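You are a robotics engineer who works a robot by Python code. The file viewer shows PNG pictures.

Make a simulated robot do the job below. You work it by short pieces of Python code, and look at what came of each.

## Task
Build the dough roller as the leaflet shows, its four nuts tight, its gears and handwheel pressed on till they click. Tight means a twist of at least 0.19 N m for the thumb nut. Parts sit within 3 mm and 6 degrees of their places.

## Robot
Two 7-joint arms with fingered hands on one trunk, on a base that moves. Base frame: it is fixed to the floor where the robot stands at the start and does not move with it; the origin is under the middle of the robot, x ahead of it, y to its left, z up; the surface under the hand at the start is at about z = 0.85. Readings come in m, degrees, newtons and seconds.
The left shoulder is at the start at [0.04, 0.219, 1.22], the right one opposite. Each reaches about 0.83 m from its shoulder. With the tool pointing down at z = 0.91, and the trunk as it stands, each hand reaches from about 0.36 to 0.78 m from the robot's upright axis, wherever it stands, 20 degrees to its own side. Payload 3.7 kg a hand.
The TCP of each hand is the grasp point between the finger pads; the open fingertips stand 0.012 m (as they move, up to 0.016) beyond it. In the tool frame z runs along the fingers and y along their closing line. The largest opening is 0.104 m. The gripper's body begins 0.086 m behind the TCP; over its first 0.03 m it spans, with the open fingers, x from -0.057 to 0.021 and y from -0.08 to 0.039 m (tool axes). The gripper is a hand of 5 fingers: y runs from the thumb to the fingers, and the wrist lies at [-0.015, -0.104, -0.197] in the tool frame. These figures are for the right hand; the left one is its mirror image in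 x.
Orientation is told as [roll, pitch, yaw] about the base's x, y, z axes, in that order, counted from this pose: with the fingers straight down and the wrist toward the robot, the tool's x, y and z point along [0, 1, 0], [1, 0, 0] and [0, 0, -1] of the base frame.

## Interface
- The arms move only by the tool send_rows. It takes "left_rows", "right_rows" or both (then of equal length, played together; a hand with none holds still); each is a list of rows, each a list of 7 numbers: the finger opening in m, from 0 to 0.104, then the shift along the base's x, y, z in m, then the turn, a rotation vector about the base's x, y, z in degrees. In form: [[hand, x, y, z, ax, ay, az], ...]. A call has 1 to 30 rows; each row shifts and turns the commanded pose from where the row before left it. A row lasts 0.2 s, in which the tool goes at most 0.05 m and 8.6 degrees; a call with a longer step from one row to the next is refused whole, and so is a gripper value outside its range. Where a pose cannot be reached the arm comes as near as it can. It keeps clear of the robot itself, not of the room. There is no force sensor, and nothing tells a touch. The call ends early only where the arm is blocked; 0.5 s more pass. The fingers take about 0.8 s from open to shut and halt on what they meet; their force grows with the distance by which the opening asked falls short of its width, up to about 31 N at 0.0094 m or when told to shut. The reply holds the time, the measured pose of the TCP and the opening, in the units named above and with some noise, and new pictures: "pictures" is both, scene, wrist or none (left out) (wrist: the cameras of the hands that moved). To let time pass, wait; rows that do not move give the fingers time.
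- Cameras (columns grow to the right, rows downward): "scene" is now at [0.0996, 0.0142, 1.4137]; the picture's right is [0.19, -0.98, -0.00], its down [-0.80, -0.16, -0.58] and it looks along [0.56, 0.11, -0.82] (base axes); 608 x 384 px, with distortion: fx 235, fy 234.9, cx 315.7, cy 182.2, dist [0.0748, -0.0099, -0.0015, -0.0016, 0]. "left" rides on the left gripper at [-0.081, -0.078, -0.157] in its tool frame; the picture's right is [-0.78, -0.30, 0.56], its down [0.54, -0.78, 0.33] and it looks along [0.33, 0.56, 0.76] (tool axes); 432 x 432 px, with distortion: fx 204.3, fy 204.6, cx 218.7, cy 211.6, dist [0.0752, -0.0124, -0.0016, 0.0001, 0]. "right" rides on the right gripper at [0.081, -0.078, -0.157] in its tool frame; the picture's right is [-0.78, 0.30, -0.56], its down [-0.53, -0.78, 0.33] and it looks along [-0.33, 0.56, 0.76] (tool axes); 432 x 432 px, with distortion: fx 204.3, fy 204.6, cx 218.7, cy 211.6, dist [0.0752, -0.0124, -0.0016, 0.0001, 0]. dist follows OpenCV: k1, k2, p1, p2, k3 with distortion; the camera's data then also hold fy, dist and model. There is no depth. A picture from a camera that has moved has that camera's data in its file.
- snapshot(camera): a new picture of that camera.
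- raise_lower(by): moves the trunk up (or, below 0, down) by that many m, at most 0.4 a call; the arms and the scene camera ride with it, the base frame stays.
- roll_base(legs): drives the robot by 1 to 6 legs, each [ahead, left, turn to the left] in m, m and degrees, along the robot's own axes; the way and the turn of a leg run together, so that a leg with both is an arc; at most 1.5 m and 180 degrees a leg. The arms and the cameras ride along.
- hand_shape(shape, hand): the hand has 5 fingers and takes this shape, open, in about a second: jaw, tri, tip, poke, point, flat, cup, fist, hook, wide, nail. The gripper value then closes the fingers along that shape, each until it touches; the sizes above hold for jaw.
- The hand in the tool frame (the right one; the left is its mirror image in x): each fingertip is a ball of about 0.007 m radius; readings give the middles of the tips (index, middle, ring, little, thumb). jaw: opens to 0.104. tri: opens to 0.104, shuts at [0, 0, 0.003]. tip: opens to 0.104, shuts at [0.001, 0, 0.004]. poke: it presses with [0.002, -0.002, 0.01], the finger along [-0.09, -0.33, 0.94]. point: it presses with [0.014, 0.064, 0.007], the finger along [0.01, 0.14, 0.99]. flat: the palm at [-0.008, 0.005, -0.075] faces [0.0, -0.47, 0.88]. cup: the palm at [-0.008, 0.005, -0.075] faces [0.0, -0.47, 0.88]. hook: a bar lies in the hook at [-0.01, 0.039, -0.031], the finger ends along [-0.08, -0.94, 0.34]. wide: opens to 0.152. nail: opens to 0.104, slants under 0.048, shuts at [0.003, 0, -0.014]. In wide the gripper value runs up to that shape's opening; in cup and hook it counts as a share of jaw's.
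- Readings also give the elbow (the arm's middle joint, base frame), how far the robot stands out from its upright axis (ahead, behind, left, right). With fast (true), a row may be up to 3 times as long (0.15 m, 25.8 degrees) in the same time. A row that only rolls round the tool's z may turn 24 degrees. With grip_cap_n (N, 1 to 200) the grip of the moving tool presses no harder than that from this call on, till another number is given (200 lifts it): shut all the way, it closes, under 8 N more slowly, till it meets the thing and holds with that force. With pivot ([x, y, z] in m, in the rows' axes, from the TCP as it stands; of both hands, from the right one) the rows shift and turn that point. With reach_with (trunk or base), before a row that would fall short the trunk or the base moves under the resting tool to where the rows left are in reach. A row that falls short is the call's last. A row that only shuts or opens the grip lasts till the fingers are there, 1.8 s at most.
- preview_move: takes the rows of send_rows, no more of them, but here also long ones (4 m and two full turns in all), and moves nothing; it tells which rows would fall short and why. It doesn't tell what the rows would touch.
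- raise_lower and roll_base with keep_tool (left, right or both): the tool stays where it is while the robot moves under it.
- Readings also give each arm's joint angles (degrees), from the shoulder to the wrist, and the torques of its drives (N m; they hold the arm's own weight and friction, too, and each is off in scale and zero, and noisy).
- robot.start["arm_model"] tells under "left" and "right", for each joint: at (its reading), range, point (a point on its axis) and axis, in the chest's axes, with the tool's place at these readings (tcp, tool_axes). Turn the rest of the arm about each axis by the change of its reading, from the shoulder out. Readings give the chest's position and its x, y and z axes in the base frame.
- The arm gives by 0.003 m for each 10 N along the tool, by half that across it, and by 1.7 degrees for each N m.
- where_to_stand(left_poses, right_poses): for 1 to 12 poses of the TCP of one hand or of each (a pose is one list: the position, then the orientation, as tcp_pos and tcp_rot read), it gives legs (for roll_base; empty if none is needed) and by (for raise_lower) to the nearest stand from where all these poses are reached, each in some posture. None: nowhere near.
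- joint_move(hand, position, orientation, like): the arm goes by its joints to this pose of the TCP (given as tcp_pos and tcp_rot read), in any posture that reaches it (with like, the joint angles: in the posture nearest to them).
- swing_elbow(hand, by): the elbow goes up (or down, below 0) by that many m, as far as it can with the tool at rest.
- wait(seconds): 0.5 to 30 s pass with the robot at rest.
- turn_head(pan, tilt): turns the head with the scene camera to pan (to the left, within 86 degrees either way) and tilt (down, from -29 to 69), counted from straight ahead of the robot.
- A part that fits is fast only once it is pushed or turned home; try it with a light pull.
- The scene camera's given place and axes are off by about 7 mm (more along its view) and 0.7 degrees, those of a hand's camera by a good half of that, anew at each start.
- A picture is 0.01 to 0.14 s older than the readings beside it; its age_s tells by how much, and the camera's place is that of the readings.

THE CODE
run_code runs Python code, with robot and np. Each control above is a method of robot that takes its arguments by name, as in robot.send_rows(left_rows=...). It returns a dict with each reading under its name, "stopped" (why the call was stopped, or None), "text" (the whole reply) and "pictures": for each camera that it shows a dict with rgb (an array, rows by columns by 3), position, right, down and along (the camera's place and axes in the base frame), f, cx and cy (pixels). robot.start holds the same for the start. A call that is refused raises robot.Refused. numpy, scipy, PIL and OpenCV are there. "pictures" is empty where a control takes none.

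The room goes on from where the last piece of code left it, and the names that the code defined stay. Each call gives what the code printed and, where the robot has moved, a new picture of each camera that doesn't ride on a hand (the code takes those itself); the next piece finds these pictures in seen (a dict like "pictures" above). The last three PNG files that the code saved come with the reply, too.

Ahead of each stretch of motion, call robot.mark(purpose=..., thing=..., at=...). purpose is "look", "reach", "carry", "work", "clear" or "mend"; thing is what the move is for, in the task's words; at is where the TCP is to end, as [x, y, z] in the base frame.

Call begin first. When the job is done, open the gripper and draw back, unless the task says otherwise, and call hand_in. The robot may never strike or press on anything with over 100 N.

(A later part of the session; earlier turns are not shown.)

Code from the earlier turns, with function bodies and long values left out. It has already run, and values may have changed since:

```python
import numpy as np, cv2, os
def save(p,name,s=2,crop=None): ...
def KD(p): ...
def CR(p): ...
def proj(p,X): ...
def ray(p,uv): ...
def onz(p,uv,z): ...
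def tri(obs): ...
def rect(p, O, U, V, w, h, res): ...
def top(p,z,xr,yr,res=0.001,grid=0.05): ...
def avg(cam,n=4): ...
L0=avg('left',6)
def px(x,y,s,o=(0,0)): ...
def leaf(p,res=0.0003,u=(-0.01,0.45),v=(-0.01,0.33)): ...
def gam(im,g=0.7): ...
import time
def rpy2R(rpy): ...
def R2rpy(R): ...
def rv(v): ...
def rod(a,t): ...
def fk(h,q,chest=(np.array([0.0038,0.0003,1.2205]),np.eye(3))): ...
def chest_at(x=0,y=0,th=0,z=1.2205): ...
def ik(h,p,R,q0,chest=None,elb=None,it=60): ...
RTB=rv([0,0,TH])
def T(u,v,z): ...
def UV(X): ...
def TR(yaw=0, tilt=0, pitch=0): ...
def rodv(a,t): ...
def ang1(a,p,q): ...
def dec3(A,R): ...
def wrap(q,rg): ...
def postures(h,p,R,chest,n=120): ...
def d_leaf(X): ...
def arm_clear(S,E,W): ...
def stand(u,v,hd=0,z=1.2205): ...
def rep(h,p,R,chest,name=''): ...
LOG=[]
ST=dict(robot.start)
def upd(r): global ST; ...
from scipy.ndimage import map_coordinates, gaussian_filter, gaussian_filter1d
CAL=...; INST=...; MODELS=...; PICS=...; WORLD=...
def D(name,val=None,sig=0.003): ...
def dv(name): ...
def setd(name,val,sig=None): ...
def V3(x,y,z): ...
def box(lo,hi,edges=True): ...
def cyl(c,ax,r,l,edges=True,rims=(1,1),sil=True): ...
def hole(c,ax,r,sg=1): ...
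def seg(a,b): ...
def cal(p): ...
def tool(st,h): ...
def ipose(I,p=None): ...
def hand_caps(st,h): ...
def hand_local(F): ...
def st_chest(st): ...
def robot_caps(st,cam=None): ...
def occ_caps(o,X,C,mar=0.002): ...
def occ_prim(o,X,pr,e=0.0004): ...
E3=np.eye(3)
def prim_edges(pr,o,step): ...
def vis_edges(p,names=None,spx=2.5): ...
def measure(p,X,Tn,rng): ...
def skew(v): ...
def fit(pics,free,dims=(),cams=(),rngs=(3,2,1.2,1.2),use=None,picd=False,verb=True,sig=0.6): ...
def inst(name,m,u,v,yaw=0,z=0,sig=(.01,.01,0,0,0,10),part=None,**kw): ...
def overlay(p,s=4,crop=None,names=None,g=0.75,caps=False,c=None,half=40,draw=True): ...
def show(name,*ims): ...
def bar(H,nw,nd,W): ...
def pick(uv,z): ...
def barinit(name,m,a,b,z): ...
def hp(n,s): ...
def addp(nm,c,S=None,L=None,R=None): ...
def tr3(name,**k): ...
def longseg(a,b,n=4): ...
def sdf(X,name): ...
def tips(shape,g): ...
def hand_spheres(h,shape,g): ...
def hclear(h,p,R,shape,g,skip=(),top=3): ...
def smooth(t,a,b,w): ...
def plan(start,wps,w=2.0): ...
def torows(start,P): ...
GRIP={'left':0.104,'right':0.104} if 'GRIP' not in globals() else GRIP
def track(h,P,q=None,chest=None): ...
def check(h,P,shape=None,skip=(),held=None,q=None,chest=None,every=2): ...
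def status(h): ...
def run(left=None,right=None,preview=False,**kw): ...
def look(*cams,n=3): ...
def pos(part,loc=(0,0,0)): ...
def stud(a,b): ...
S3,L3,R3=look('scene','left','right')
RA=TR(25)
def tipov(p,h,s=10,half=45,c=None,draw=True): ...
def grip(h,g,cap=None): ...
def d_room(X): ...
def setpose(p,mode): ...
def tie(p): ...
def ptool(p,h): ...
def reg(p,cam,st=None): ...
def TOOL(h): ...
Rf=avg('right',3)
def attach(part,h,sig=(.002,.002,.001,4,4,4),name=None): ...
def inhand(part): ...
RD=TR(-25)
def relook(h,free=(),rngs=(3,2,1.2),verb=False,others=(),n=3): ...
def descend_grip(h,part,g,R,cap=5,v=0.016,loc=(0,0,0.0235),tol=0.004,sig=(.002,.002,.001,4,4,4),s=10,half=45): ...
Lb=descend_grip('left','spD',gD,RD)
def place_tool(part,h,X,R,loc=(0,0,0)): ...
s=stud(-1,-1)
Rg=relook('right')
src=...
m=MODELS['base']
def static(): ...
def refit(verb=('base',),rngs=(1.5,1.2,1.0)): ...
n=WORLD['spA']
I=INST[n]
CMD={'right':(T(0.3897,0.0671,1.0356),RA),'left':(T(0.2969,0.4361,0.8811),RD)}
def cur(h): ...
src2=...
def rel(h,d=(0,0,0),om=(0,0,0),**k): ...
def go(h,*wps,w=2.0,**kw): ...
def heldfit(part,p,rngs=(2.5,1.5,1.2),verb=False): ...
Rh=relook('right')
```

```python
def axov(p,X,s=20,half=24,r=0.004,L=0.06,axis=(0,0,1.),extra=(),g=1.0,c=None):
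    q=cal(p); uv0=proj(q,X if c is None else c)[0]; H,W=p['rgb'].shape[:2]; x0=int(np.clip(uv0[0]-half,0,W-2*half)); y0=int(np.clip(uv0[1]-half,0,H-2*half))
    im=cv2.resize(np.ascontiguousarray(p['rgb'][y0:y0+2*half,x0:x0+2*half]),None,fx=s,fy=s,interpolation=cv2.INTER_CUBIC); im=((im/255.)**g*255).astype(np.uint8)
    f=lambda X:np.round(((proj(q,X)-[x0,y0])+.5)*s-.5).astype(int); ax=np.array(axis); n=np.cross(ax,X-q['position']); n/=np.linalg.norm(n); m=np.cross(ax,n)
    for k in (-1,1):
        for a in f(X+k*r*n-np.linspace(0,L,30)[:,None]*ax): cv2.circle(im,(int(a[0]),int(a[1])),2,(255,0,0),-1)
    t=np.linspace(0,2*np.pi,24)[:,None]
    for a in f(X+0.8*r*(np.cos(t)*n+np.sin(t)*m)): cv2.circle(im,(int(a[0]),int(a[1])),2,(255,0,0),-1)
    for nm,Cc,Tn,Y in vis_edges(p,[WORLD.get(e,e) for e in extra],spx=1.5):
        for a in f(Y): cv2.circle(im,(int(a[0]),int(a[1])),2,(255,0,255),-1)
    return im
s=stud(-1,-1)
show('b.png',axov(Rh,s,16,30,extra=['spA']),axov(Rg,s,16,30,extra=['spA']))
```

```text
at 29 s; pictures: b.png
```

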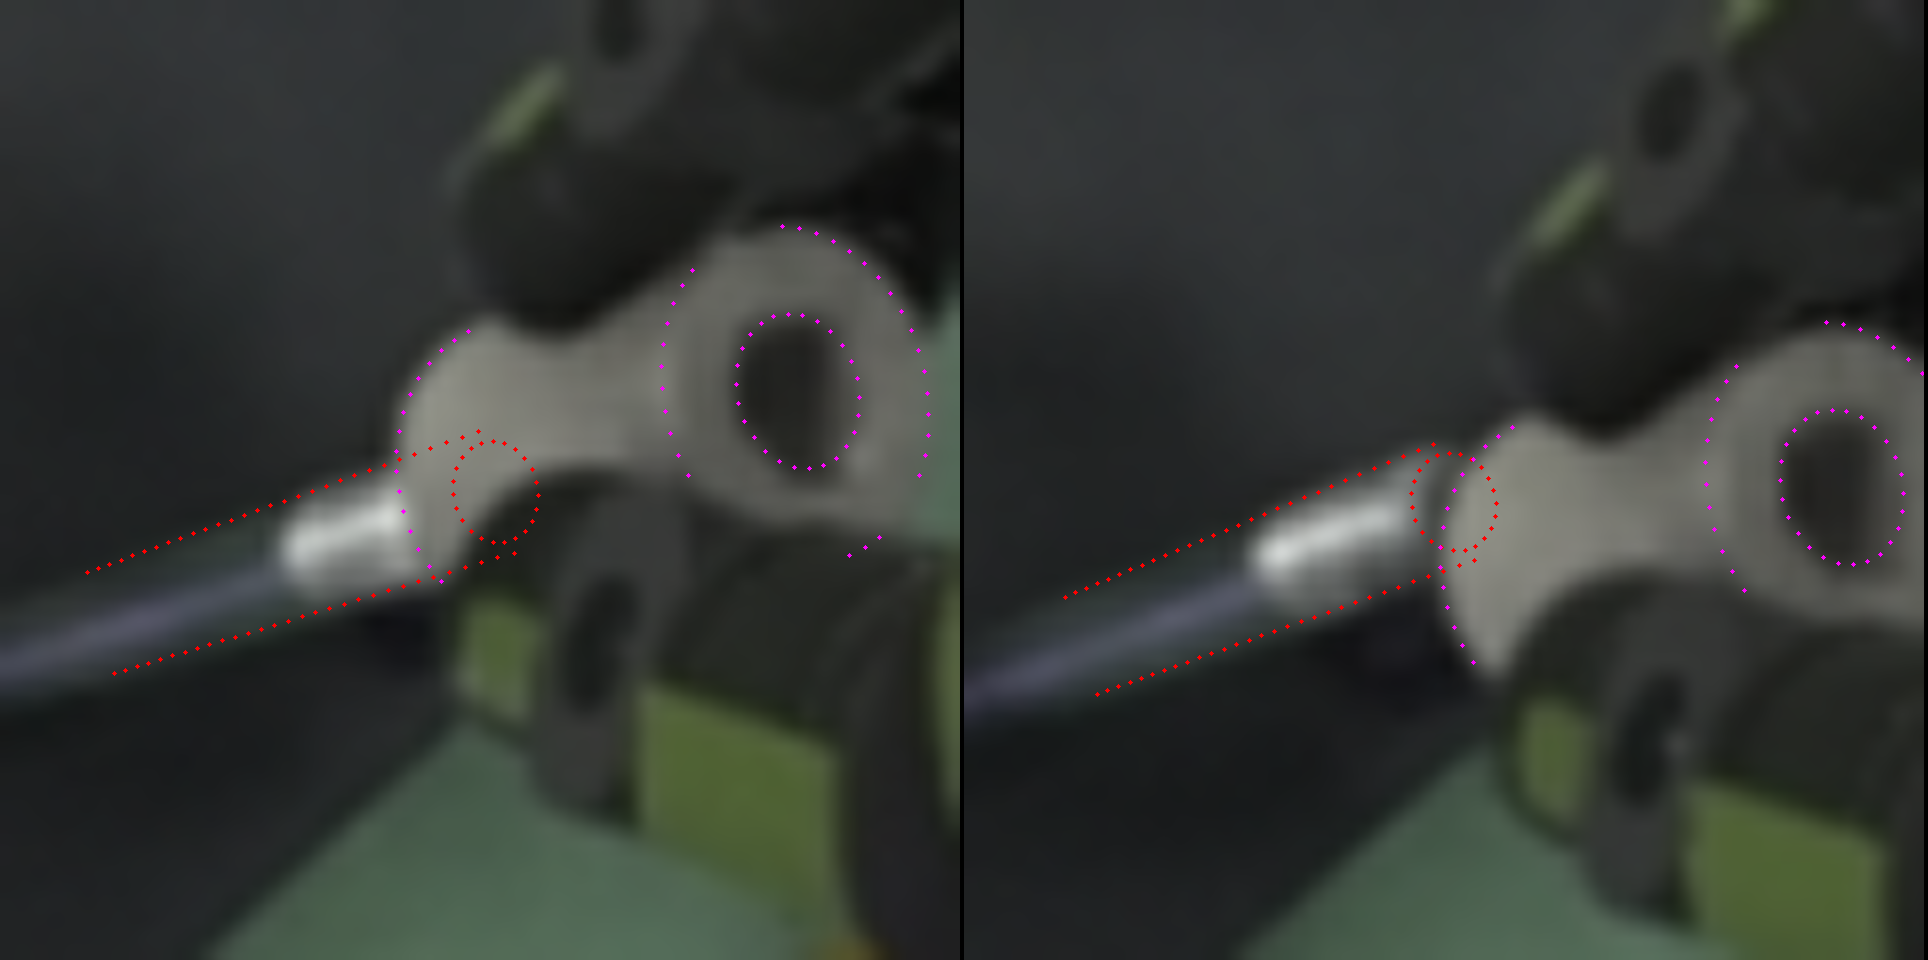

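```python
go('right',rel('right',(-0.0004,-0.0008,-0.003),v=0.003),rel('right',(-0.0004,-0.0008,-0.015),v=0.004),w=1)
Ri=relook('right'); heldfit('spA',Ri)
print('bottom - stud',(UV(pos('spA')-stud(-1,-1))*1e3).round(2),'top',(UV(pos('spA',(0,0,0.03))-stud(-1,-1))*1e3).round(2),ST['right_fingertips'])
show('b.png',axov(Ri,s,16,30,extra=['spA']))
```

```text
right uvz [ 388.8   71.8 1016.7] rpy [ 0.  -0.1 25.1] gap 0.0047 E [ 162. -204. 1069.] q [58.3, 11.2, -48.0, 95.2, 35.1, -91.0, 30.1] t 30.5
   off [-1.2  0.   1.6] [ 0.1 -0.1  0.1]
spA in tool [-2.04  0.98 24.23] z axis [-0.019 -0.007 -1.   ] x axis [-0.421  0.907  0.002]
bottom - stud [ 0.18  0.57 -9.11] top [ 0.22 -0.01 20.89] [[0.0095, 0.0062, 0.0055], [-0.0088, 0.0122, 0.0043], [-0.025, -0.0056, -0.0643], [-0.0354, -0.0074, -0.068], [0.0004, -0.0135, 0.0028]]
at 31 s; pictures: scene, b.png
```

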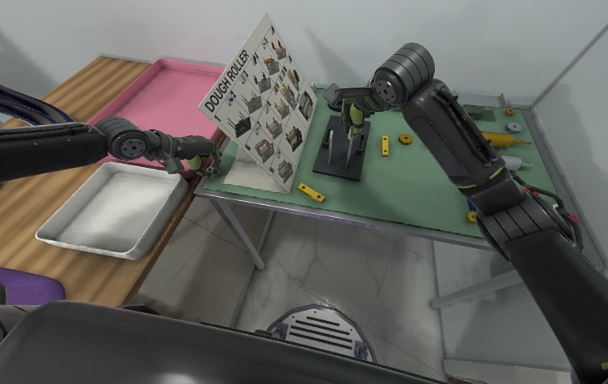

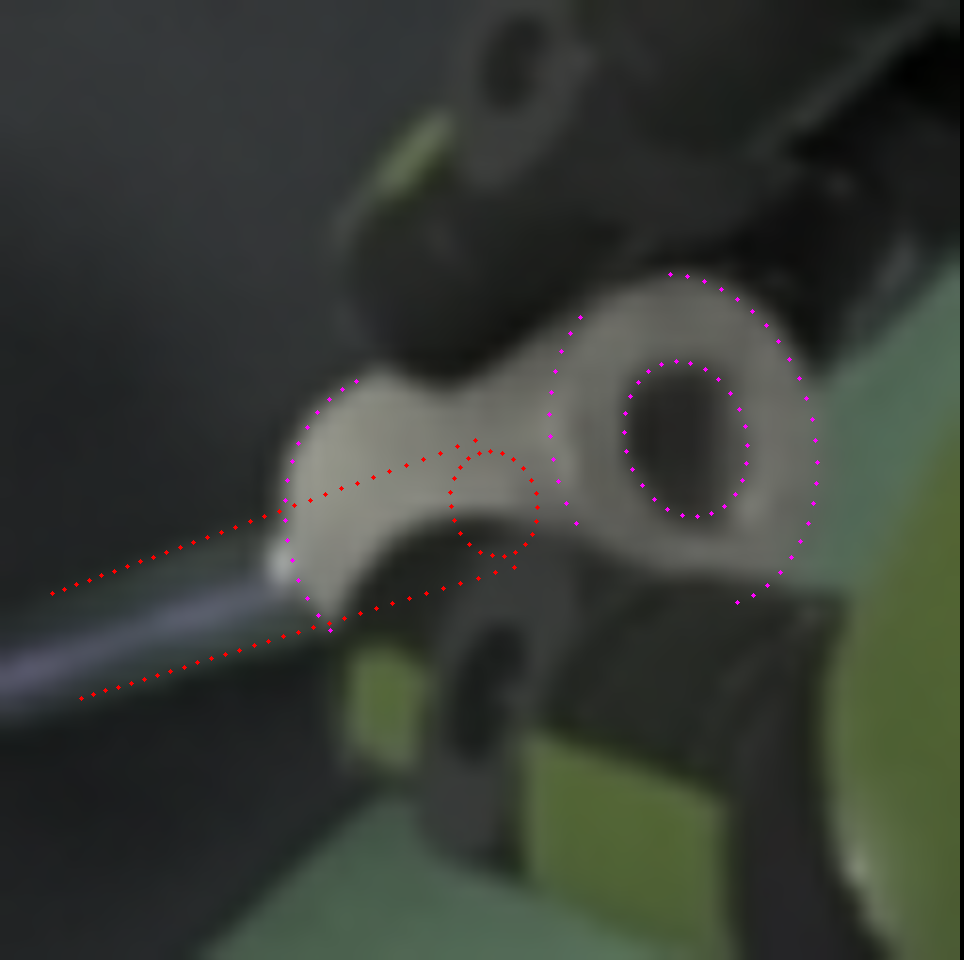

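```python
a,B=TOOL('right'); dz=(s[2]-0.058)-a[2]
print(hclear('right',a+[0,0,dz],B,'tri',0.012,skip=('spA',),top=2))
go('right',rel('right',(0.0003,-0.0008,dz),v=0.014))
Rj=relook('right'); heldfit('spA',Rj); print('bottom - stud',(UV(pos('spA')-stud(-1,-1))*1e3).round(2))
robot.mark(purpose='clear',thing='spacer',at=list(CMD['right'][0]))
grip('right',0.044)
def seat(part,m,loc,yaw=0,sig=(.0005,.0005,.002,0,0,0),par='base',R=None):
    name=part+'_s%d'%len(INST); t=np.array(loc,float); R=rv([0,0,yaw]) if R is None else R
    INST[name]=dict(m=m,t=t,R=R,t0=t.copy(),R0=R.copy(),sig=np.r_[sig[:3],np.radians(sig[3:])],par=WORLD[par]); WORLD[part]=name; return name
seat('spA','spacer',(-dv('sl')/2,-dv('sw')/2,dv('bH')))
Rk=relook('right'); show('b.png',overlay(Rj,4,(100,170,300,330)),overlay(Rk,4,(100,170,300,330)))
gB=pos('spB',(0,0,0.0235))
for y in (-70,-90,-105): print(y,hclear('right',gB,TR(y),'tri',0.040,skip=('spB','table'),top=4))
c0=cur('right')
P=plan(c0,[dict(p=c0[0]+T(0.02,-0.06,0.025),v=0.03),dict(p=T(0.37,-0.25,0.99),R=TR(-45)),dict(p=gB+[0,0,0.07],R=TR(-85)),dict(p=gB+[0,0,0.04],v=0.025)])
check('right',P); run(right=P,preview=True)
```

```text
[(2.9, 'base', 'mid2'), (74.5, 'table', 'mid2')]
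right uvz [389.2  72.  942.4] rpy [ 0.  -0.1 25.1] gap 0.0043 E [ 142. -210. 1033.] q [51.8, 13.1, -52.2, 93.2, 31.1, -81.8, 30.4] t 32.4
   off [-1.1  1.   0.4] [ 0.1 -0.1  0.1]
spA in tool [-2.4   0.67 24.45] z axis [ 0.012 -0.002 -1.   ] x axis [-0.421  0.907 -0.006]
bottom - stud [  0.12   0.11 -82.3 ]
right uvz [388.4  72.5 943.5] rpy [-0.  -0.2 25.1] gap 0.0446 E [ 140. -212. 1035.] q [51.8, 13.1, -52.2, 93.2, 31.0, -81.8, 30.4] t 33.8
   tips [[0.0083, 0.0289, 0.0038], [-0.0077, 0.0287, 0.004], [-0.0251, -0.007, -0.0559], [-0.037, -0.0069, -0.0632], [0.0004, -0.0293, 0.0034]]
-70 [(5.9, 'red2', 'thb2'), (18.9, 'wallR', 'mid1'), (29.3, 'red1', 'thb2'), (114.9, 'silver', 'ix2')]
-90 [(10.4, 'red2', 'mid2'), (18.0, 'red1', 'thb2'), (19.8, 'wallR', 'mid1'), (114.9, 'silver', 'thb2')]
-105 [(3.1, 'red2', 'mid2'), (10.3, 'red1', 'thb2'), (19.6, 'wallR', 'ix1'), (106.7, 'silver', 'thb1')]
0 [392.  65. 945.] g44 E [ 141. -214. 1038.] q [ 52.  14. -52.  92.  32. -81.  29.] arm [284. 234. 441. 135.] [(8.8, 'base', 'ix1'), (38.6, 'spA', 'ix2')] 
2 [406.  21. 962.] g44 E [ 140. -241. 1048.] q [ 53.  19. -48.  93.  36. -82.  26.] arm [330. 207. 428. 145.] [(35.4, 'base', 'ix1'), (63.3, 'spA', 'ix2')] 
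4 [404. -32. 971.] g44 E [ 127. -270. 1047.] q [ 51.  24. -45.  99.  34. -86.  34.] arm [365. 178. 439. 150.] [(82.9, 'base', 'ix1'), (95.2, 'cap1', 'mid2')] 
6 [395. -85. 975.] g44 E [ 112. -293. 1045.] q [ 49.  29. -42. 104.  29. -93.  44.] arm [392. 155. 454. 155.] [(106.8, 'table', 'mid2'), (107.0, 'cap1', 'ix2')] 
8 [ 387. -139.  980.] g44 E [  99. -313. 1045.] q [ 47.  33. -39. 107.  25. -99.  53.] arm [417. 135. 463. 162.] [(111.5, 'table', 'mid2'), (125.8, 'silver', 'mid2')] 
10 [ 379. -193.  985.] g44 E [  88. -329. 1048.] q [  46.   36.  -36.  107.   23. -105.   61.] arm [444. 119. 464. 171.] [(97.9, 'blue1', 'mid2'), (111.3, 'silver', 'ix2')] 
12 [ 371. -248.  988.] g44 E [  77. -344. 1051.] q [  44.   39.  -32.  106.   20. -110.   68.] arm [473. 104. 460. 180.] [(91.7, 'blue1', 'mid2'), (93.8, 'red1', 'mid2')] 
14 [ 362. -314.  977.] g44 E [  60. -361. 1053.] q [  42.   43.  -28.  102.   18. -111.   74.] arm [508.  87. 450. 189.] [(67.6, 'red1', 'mid2'), (83.1, 'blue1', 'thb2')] 
16 [ 354. -382.  963.] g44 E [  48. -373. 1057.] q [  40.   45.  -25.   94.   16. -111.   79.] arm [547.  75. 436. 192.] [(54.3, 'red1', 'ix2'), (61.9, 'red2', 'mid2')] 
18 [ 347. -436.  942.] g44 E [  43. -377. 1058.] q [  39.   46.  -23.   85.   14. -108.   83.] arm [576.  71. 423. 187.] [(22.8, 'wallR', 'mid1'), (37.2, 'red2', 'mid2')] 
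20 [ 347. -441.  921.] g44 E [  39. -375. 1052.] q [  37.   46.  -23.   83.   14. -106.   85.] arm [571.  73. 422. 176.] [(18.3, 'wallR', 'mid1'), (21.2, 'red2', 'mid2')] 
21 rows: every row is in reach
at 34 s; pictures: scene, b.png
```

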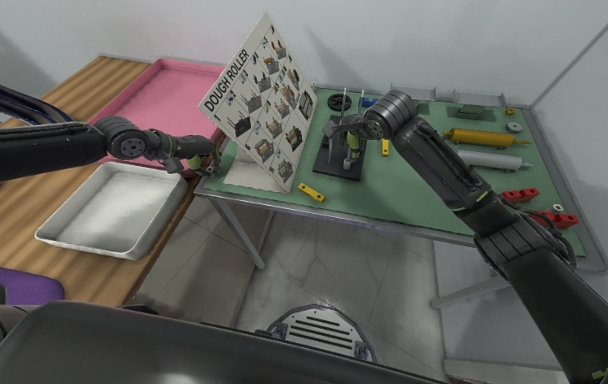

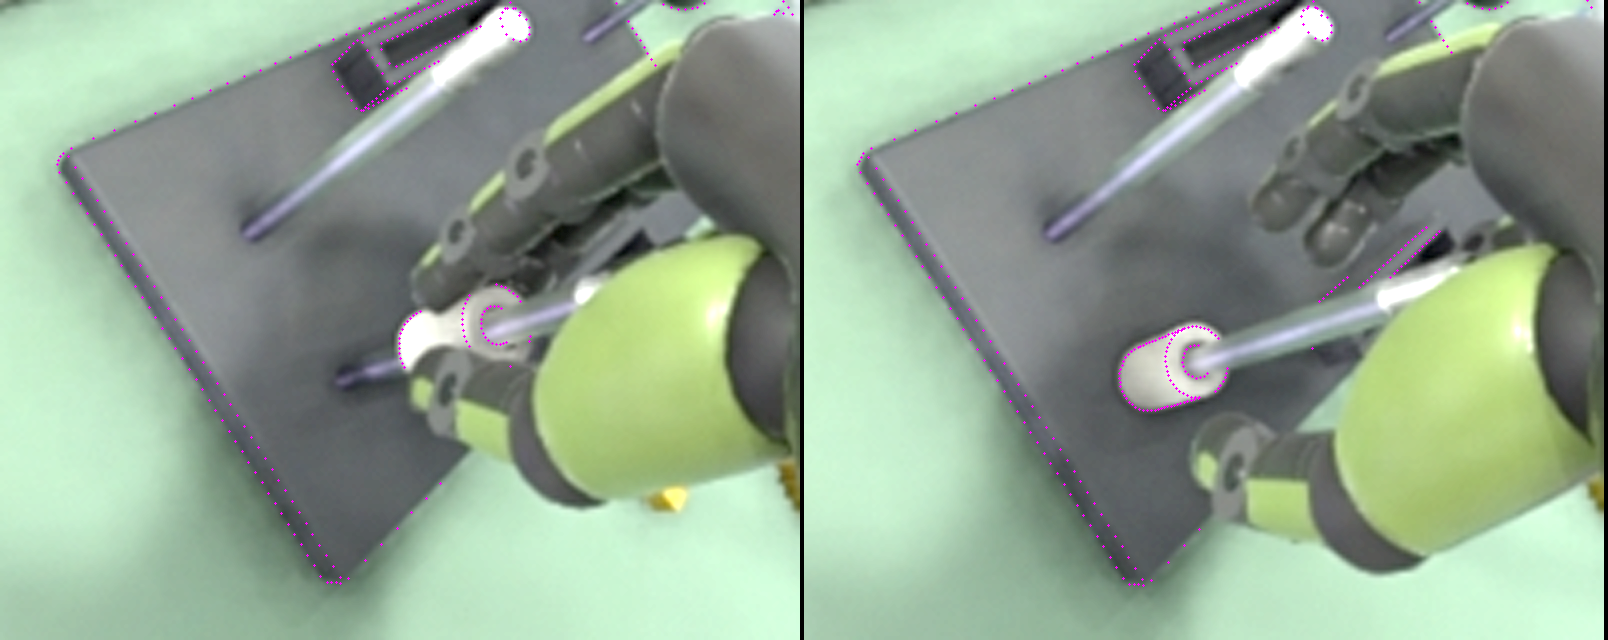

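```python
RB=TR(-85); c0=cur('right')
P=plan(c0,[dict(p=c0[0]+T(0.026,-0.056,0.03),v=0.03),dict(p=T(0.37,-0.27,0.99),R=TR(-50),a=8.2),dict(p=gB+[0,0,0.07],R=RB,a=8.2),dict(p=gB+[0,0,0.036],v=0.025)])
print(min(hclear('right',p,R,'tri',0.044)[0] for p,R,g in P))
robot.mark(purpose='reach',thing='spacer',at=list(gB))
run(right=P)
Rl_=look('right'); Sd=look('scene')
refit(('base','spB','red2','red1'),(3,2,1.2,1.0))
print(UV(TOOL('right')[0]-CMD['right'][0])*1e3)
show('a.png',overlay(Rl_,3))
```

```text
(9.6, 'base', 'palm1')
right uvz [ 344.6 -440.   917.5] rpy [ -0.2  -0.2 -85.1] gap 0.0446 E [  37. -377. 1046.] q [36.2, 45.6, -22.1, 84.5, 13.0, -106.5, 85.0] t 38.7
   off [-2.3  0.6  0.3] [-0.2  0.1 -0.1]
dims zt=858.2(2.5) blueH=27.5(0.1) nw=13.2(0.1) nd=12.0(3.0) barW=17.7(0.1) barL=79.7(0.1) sw=52.0(0.1) rh=4.5(0.0) redH=40.8(0.1) capH=11.5(0.1) capW=18.0(0.0) spR=9.5(0.0) spH=29.6(0.2) spr=4.4(0.1) nutR=12.5(0.0) nutH=14.5(0.2) nutr=4.1(0.1) gearR=20.0(3.0) gearH=11.6(0.3) gearr=4.4(0.1) bL=248.5(0.2) bW=138.9(0.1) bH=12.6(0.1) sl=182.9(0.3) sH=143.4(0.2) rR=19.3(0.1) rL=159.7(0.2) aR=5.4(0.1) aS=21.8(0.2) aL=22.8(1.9) gR=3.8(0.2) gL=17.7(2.3) wR=4.6(0.5) wL=17.7(2.3) gLs=16.1(1.9) tL=143.5(0.3) tW=60.7(2.9) tT=1.4(0.3) lH=11.2(0.3) lT=3.5(0.1) tabL=60.0(3.0) tabT=4.0(3.0) tabH=60.0(3.0) whR=43.8(0.1) whH=11.3(0.1) whr=33.7(0.1) hubR=11.2(0.2) hubH=8.9(0.1) hubr=3.5(0.2) kY=52.1(0.1) kL=71.2(0.2) kW=18.3(0.1) kH=34.9(0.1) kl=61.9(0.5) kw=9.1(0.1) tipR=3.2(0.1) mU=518.1(0.5) mV=969.5(8.9)
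scene [ 2.8 -2.7 -0.1] [-0.54  0.07 -0.  ] sd [0.6 1.4 2.1] [0.03 0.04 0.05]
left [ 0.7 -1.7  0. ] [-0.17  0.02 -0.24] sd [1.4 1.  2. ] [0.06 0.06 0.05]
right [-2.6 -0.7 -1.1] [ 0.25  0.27 -0.06] sd [1.4 0.9 1.9] [0.04 0.03 0.04]
red1 uvz [ 366.8 -363.2  858.2] rpy [ -0.    0.  109.6] sd [0.4 0.4 0. ] [0.  0.  0.1] n 852 mad 0.14
red2 uvz [ 312.  -418.7  858.2] rpy [-0.   0.  92.1] sd [0.43 0.42 0.  ] [0.  0.  0.2] n 414 mad 0.14
spB uvz [ 345.5 -440.4  858.2] rpy [-0. -0.  0.] sd [0.45 0.45 0.  ] [0. 0. 0.] n 195 mad 0.11
base uvz [482.5  90.5 858.2] rpy [-0.   0.  -3.7] sd [0.49 0.47 0.  ] [0.  0.  0.1] n 4217 mad 0.17
[-2.2083  0.9426 -0.094 ]
at 39 s; pictures: scene, a.png
```

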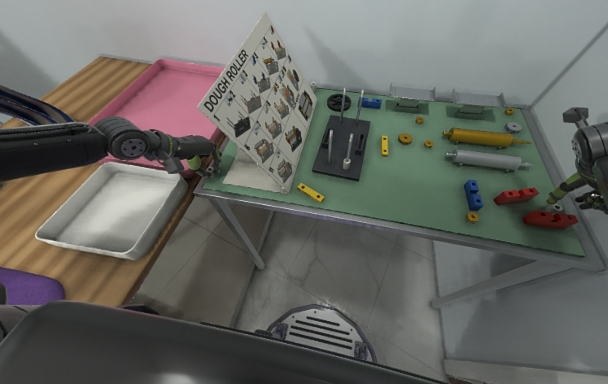

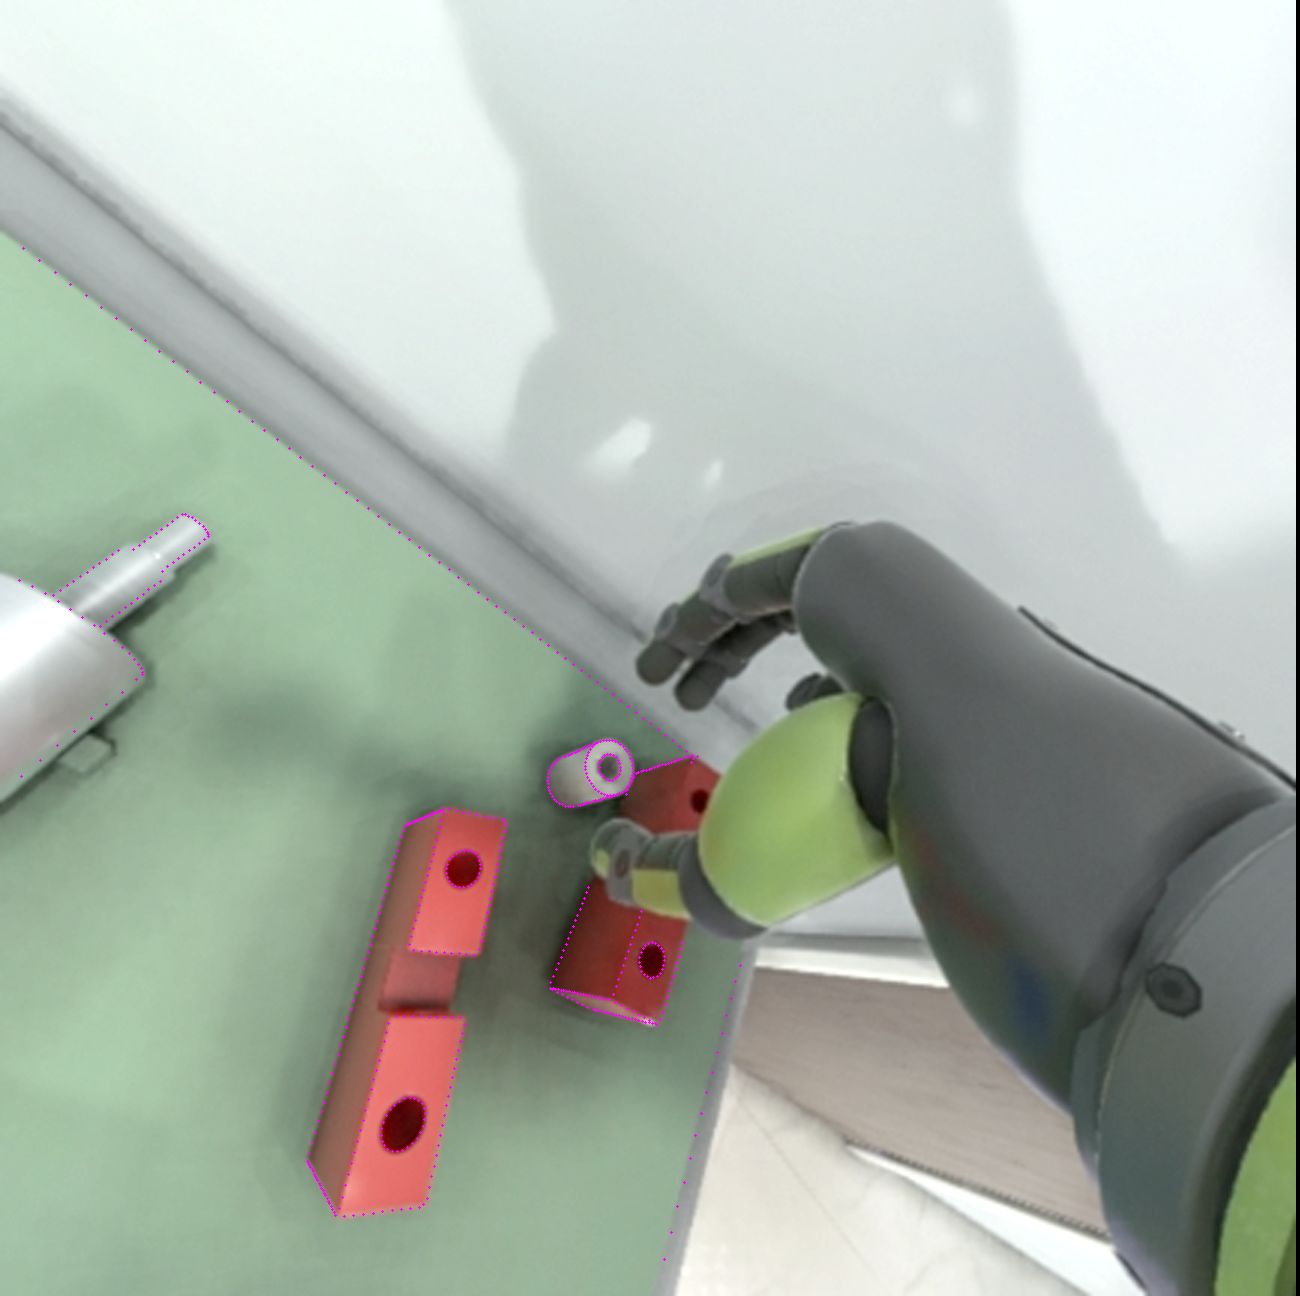

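```python
def aim(h,p,R=None,**k):
    a,B=TOOL(h); d=dict(p=np.array(p)+CMD[h][0]-a,**k)
    if R is not None: d['R']=R
    return d
def lookfit(h,skip=()):
    keep={k:WORLD.pop(k) for k in skip}; q=look(h); WORLD.update(keep); fit([q],[],use=[x for x in q['inst'] if not INST[x].get('hand')],picd=True,rngs=(3,2,1.2),verb=False); return q
def descend_grip(h,part,g,R,cap=5,v=0.016,tol=0.004,sig=(.002,.002,.001,4,4,4),s=10,half=45,via=()):
    go(h,*via,aim(h,g,R,v=v))
    p=relook(h); a,B=TOOL(h); off=B.T@(g-a); print('goal in tool',(off*1e3).round(1)); im1=tipov(p,h,s,half)
    if np.abs(off).max()>tol: show('r.png',im1); print('NOT CLOSED'); return
    grip(h,0.0,cap); q=lookfit(h,[part]); n=attach(part,h,sig); q['inst'].append(n); inhand(part); heldfit(part,q,(4,3,2,1.2)); show('r.png',im1,tipov(q,h,s,half)); return q
gB=pos('spB',(0,0,0.0235))-0.0005*RB[:,1]+0.001*RB[:,0]
print(hclear('right',gB,RB,'tri',0.044,skip=('spB','table')))
Rm=descend_grip('right','spB',gB,RB)
I=INST[WORLD['spD']]; I['t']=np.array([0.0015,-0.0005,0.0265]); I['t0']=I['t'].copy()
Lc=look('left'); heldfit('spD',Lc,(4,3,2,1.2)); show('l.png',tipov(Lc,'left',14,35))
s=stud(-1,1); RL=TR(-25); tp=place_tool('spD','left',s+[0,0,0.012],RL); c0=cur('left')
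PL=plan(c0,[dict(p=T(0.285,0.443,1.0),v=0.035),dict(p=T(0.275,0.438,1.185)),dict(p=T(0.30,0.31,1.185)),dict(p=tp+T(-0.01,0.02,0.04),R=RL),dict(p=tp,v=0.02)])
check('left',PL,held=0.019)
print(min(d_leaf(p+R@I['t']) for p,R,g in PL))
```

```text
[(14.3, 'red2', 'mid2'), (19.2, 'wallR', 'mid1'), (19.3, 'red1', 'thb2')]
right uvz [ 348.9 -440.1  882.4] rpy [ -0.2  -0.2 -85.1] gap 0.0446 E [  36. -369. 1035.] q [34.1, 43.7, -22.8, 80.9, 11.3, -101.9, 86.6] t 40.2
   off [0.3 0.6 0.6] [-0.2  0.1 -0.1]
goal in tool [-1.6  0.9 -0. ]
right uvz [ 348.8 -440.1  882.5] rpy [ -0.2  -0.2 -85.1] gap 0.0118 E [  34. -370. 1035.] q [34.1, 43.7, -22.8, 80.9, 11.3, -101.9, 86.6] t 42.1
   tips [[0.0087, 0.008, 0.0033], [-0.0082, 0.0122, 0.0044], [-0.0252, -0.0069, -0.0556], [-0.0369, -0.0082, -0.0615], [0.0002, -0.0181, 0.0029]]
spB in tool [-2.35  1.38 23.7 ] z axis [-0.006  0.003 -1.   ] x axis [ 0.996  0.088 -0.006]
spB in tool [-2.45  1.08 23.78] z axis [-0.064 -0.04  -0.997] x axis [ 0.994  0.086 -0.067]
spD in tool [ 2.64 -0.29 26.34] z axis [-0.005  0.012 -1.   ] x axis [0.423 0.906 0.009]
0 [296. 437. 889.] g0 E [ -35.  594. 1217.] q [  97.   80. -124.  105.   82.  -27.    3.] arm [100. 733. 537. 136.] [(19.8, 'table', 'mid2'), (81.0, 'leaflet', 'cam')] 
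2 [290. 440. 946.] g0 E [ -62.  599. 1221.] q [ 104.   85. -120.  109.   86.  -38.    0.] arm [104. 733. 543. 193.] [(48.3, 'table', 'thb2'), (73.5, 'leaflet', 'palm1')] 
4 [ 284.  442. 1015.] g0 E [ -79.  601. 1223.] q [ 112.   88. -114.  112.   91.  -51.   -1.] arm [134. 733. 549. 255.] [(42.0, 'leaflet', 'palm1'), (106.5, 'table', 'thb2')] 
6 [ 280.  441. 1090.] g0 E [ -77.  601. 1230.] q [ 119.   88. -107.  112.   96.  -64.   -0.] arm [184. 733. 553. 259.] [(32.8, 'leaflet', 'ix1'), (180.1, 'table', 'thb2')] 
8 [ 277.  436. 1164.] g0 E [ -62.  598. 1248.] q [ 126.   84. -101.  108.  101.  -75.    2.] arm [241. 733. 557. 270.] [(54.7, 'leaflet', 'ix2'), (252.7, 'table', 'mid2')] 
10 [ 286.  381. 1185.] g0 E [ -30.  588. 1273.] q [ 127.   76. -100.  111.  100.  -74.   12.] arm [240. 733. 547. 283.] [(56.2, 'leaflet', 'mid2'), (287.5, 'table', 'thb2')] 
12 [ 303.  308. 1179.] g0 E [  14.  566. 1301.] q [ 125.   66. -101.  113.   96.  -70.   25.] arm [220. 733. 530. 296.] [(76.8, 'leaflet', 'thb2'), (309.9, 'table', 'mid2')] 
14 [ 331.  247. 1146.] g0 E [  63.  535. 1314.] q [ 120.   55. -104.  112.   90.  -63.   35.] arm [186. 733. 503. 304.] [(110.5, 'leaflet', 'thb2'), (176.5, 'base', 'ix2')] 
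16 [ 360.  187. 1109.] g0 E [ 112.  491. 1316.] q [ 115.   44. -106.  108.   83.  -58.   44.] arm [158. 709. 474. 309.] [(108.5, 'base', 'ix2'), (143.3, 'leaflet', 'thb2')] 
18 [ 383.  138. 1073.] g0 E [ 149.  448. 1307.] q [ 110.   34. -107.  101.   78.  -55.   49.] arm [136. 661. 450. 311.] [(60.6, 'base', 'ix2'), (166.3, 'spA', 'ix2')] 
20 [ 391.  122. 1044.] g0 E [ 162.  431. 1295.] q [ 107.   31. -108.   99.   74.  -52.   52.] arm [120. 645. 442. 310.] [(33.7, 'base', 'mid2'), (135.1, 'spA', 'ix2')] 
21 [ 392.  120. 1040.] g0 E [ 164.  429. 1293.] q [ 106.   31. -109.   99.   73.  -52.   53.] arm [118. 643. 441. 310.] [(30.3, 'base', 'mid2'), (130.9, 'spA', 'ix2')] 
0.04130965718757784
at 42 s; pictures: scene, r.png, l.png
```

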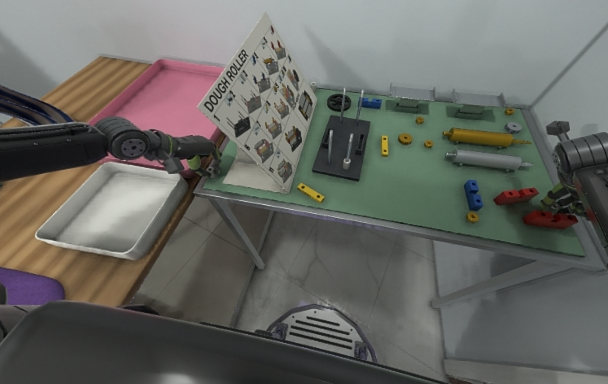

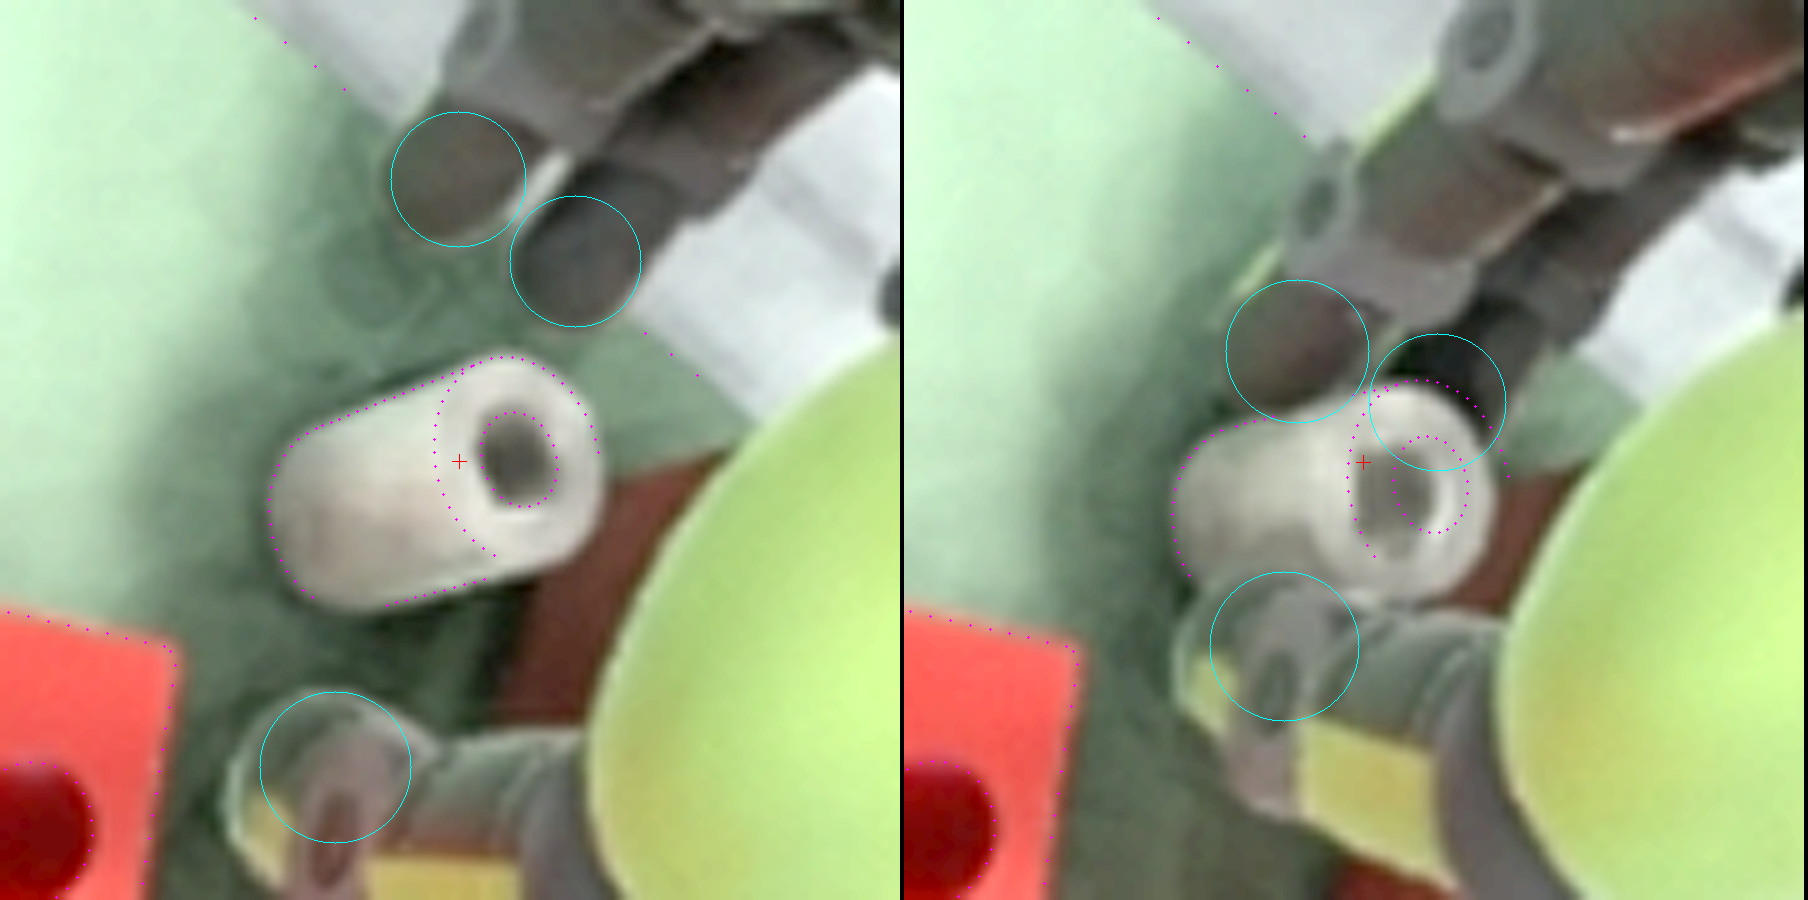

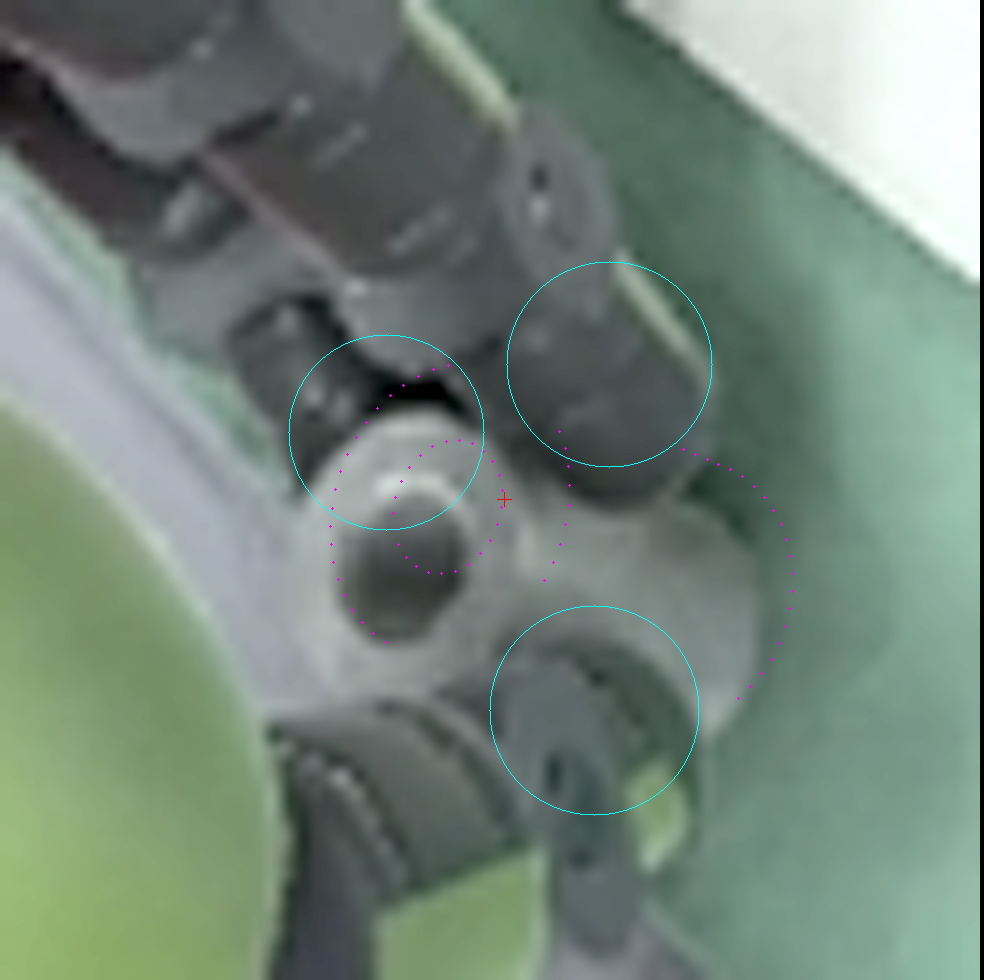

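```python
for l in LOG[-14:]: print(l['t'],l['left_finger_gap'],[l['left_fingertips'][i] for i in (0,1,4)])
ims=[]
for i in range(4):
    o=robot.snapshot(camera='left'); q=o['pictures']['left']; print(q['age_s'],q['position']); ims.append(cv2.resize(gam(q['rgb'][215:285,190:260]),None,fx=6,fy=6,interpolation=cv2.INTER_CUBIC)); time.sleep(0.3)
show('l.png',cv2.resize(gam(Lb['rgb'][215:285,190:260]),None,fx=6,fy=6,interpolation=cv2.INTER_CUBIC),*ims[1:])
```

```text
15.0 0.1037 [[-0.0051, 0.0577, 0.003], [0.0107, 0.0592, 0.0038], [0.0001, -0.0599, 0.002]]
16.1 0.1037 [[-0.0051, 0.0577, 0.003], [0.0107, 0.0592, 0.0038], [0.0001, -0.0599, 0.002]]
17.0 0.1021 [[-0.0072, 0.0586, 0.003], [0.0084, 0.0593, 0.0041], [0.0001, -0.0599, 0.002]]
20.7 0.0436 [[-0.0094, 0.0289, 0.0032], [0.0082, 0.0291, 0.004], [-0.0001, -0.0304, 0.0027]]
22.7 0.0436 [[-0.0094, 0.0289, 0.0032], [0.0082, 0.0291, 0.004], [-0.0001, -0.0304, 0.0027]]
24.4 0.0066 [[-0.0088, 0.0078, 0.0058], [0.0085, 0.0112, 0.0059], [-0.0008, -0.0165, 0.0027]]
28.0 0.0088 [[-0.0077, 0.0049, 0.0041], [0.009, 0.0109, 0.0035], [0.0016, -0.0144, 0.0013]]
28.9 0.0088 [[-0.0077, 0.0049, 0.0041], [0.009, 0.0109, 0.0035], [0.0016, -0.0144, 0.0013]]
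30.5 0.008 [[-0.0077, 0.0049, 0.0041], [0.009, 0.0109, 0.0035], [0.0011, -0.0152, 0.0034]]
32.4 0.008 [[-0.0077, 0.0049, 0.0041], [0.009, 0.0109, 0.0035], [0.0011, -0.0152, 0.0034]]
33.8 0.008 [[-0.0077, 0.0049, 0.0041], [0.009, 0.0109, 0.0035], [0.0011, -0.0152, 0.0034]]
38.7 0.008 [[-0.0077, 0.0049, 0.0041], [0.009, 0.0109, 0.0035], [0.0011, -0.0152, 0.0034]]
40.2 0.0089 [[-0.0095, 0.0056, 0.0022], [0.009, 0.0109, 0.0035], [0.0018, -0.0152, 0.0016]]
42.1 0.0079 [[-0.0095, 0.0056, 0.0022], [0.009, 0.0109, 0.0035], [0.0003, -0.0144, 0.0032]]
0.076 [0.1216 0.4233 1.0391]
0.076 [0.1216 0.4233 1.0391]
0.076 [0.1216 0.4233 1.0391]
0.076 [0.1216 0.4233 1.0391]
at 42 s; pictures: l.png
```

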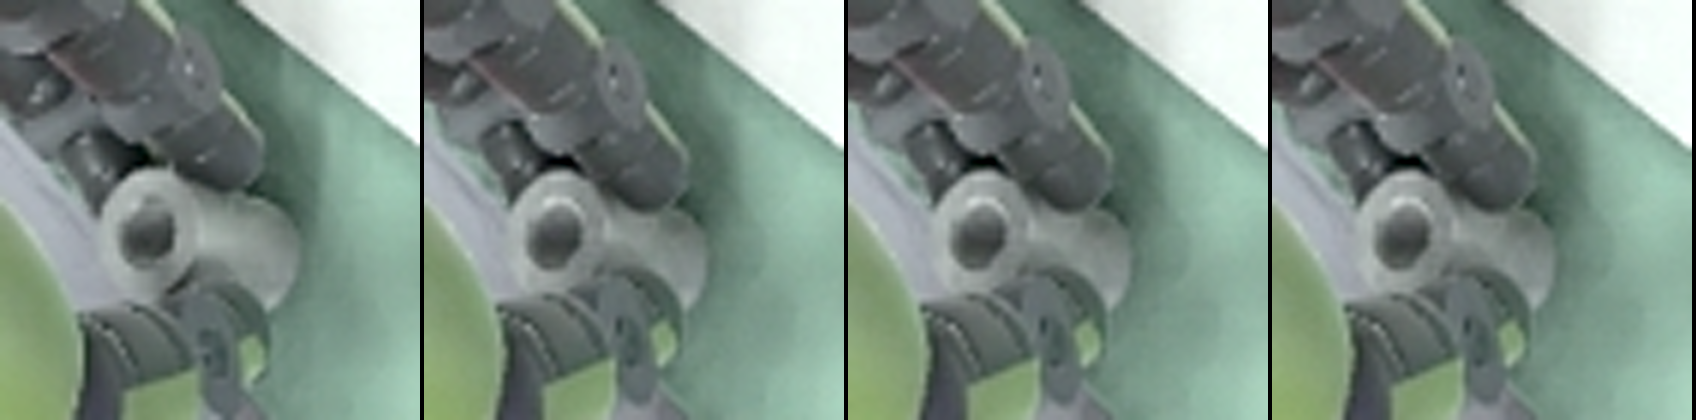

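```python
def coarse(p,name,R=0.006,step=0.001,axes=(0,1)):
    """shift an instance in its parent's x, y to where its edges meet the picture's edges best"""
    I=INST[name]; E=vis_edges(p,[name],spx=1.5)
    if not E: return
    _,Cc,Tn,X=E[0]; q=cal(p); t,Rw=ipose(I,p); B=Rw@I['R'].T
    im=gaussian_filter(np.sqrt(p['rgb']/255.),(0.7,0.7,0)); gy,gx=np.gradient(im,axis=(0,1)); uv=proj(q,X); tt=proj(q,X+1e-4*Tn)-uv; tt/=np.linalg.norm(tt,axis=1)[:,None]; best=(-1,None)
    for a in np.arange(-R,R+1e-6,step):
        for b in np.arange(-R,R+1e-6,step):
            d=a*E3[axes[0]]+b*E3[axes[1]]; uv=proj(q,X+B@d); c=[uv[:,1],uv[:,0]]
            g=np.sqrt(sum((-map_coordinates(gx[...,k],c,order=1)*tt[:,1]+map_coordinates(gy[...,k],c,order=1)*tt[:,0])**2 for k in range(3))); sc=np.minimum(g,0.05).mean()
            if sc>best[0]: best=(sc,d)
    I['t']=I['t']+best[1]; I['t0'][list(axes)]=I['t'][list(axes)]; return best
I=INST[WORLD['spD']]; I['t']=np.array([0.004,-0.003,0.0265]); I['R']=I['R0'].copy(); print(coarse(Lc,WORLD['spD'],0.004)); heldfit('spD',Lc,(1.5,1.2,1.2))
tp=place_tool('spD','left',s+[0,0,0.012],RL); c0=cur('left')
PL=plan(c0,[dict(p=T(0.285,0.443,1.0),v=0.035),dict(p=T(0.275,0.438,1.185)),dict(p=T(0.30,0.31,1.185)),dict(p=tp+T(-0.005,0.01,0.04),R=RL),dict(p=tp,v=0.02)])
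robot.mark(purpose='carry',thing='spacer',at=list(tp-[0,0,0.095]))
run(left=PL)
Ld=relook('left'); print(coarse(Ld,WORLD['spD'],0.003)); heldfit('spD',Ld)
def gap(part,s,H=0.0296): print('bottom - stud',(UV(pos(part)-s)*1e3).round(2),'top',(UV(pos(part,(0,0,H))-s)*1e3).round(2))
gap('spD',s)
show('b.png',axov(Lc,pos('spD')*0+ipose(I,Lc)[0],16,30,extra=['spD']),axov(Ld,s,16,30,extra=['spD'])); show('a.png',overlay(Ld,3))
```

```text
(np.float64(0.04249884590449045), array([0.003, 0.001, 0.   ]))
spD in tool [ 6.06 -1.43 26.32] z axis [ 0.013 -0.011 -1.   ] x axis [ 0.423  0.906 -0.005]
left uvz [ 390.8  115.1 1039. ] rpy [ -0.1  -0.1 -25.1] gap 0.007 E [ 165.  434. 1284.] q [104.7, 31.6, -105.8, 100.5, 71.5, -54.1, 53.3] t 47.6
   off [-0.9 -1.1 -1. ] [-0.1 -0.1 -0.1]
(np.float64(0.044557331609770726), array([0., 0., 0.]))
spD in tool [ 5.75 -0.84 26.34] z axis [ 0.038 -0.024 -0.999] x axis [ 0.423  0.906 -0.005]
bottom - stud [-1.01 -2.   10.88] top [-1.14 -0.6  40.45]
at 48 s; pictures: scene, b.png, a.png
```

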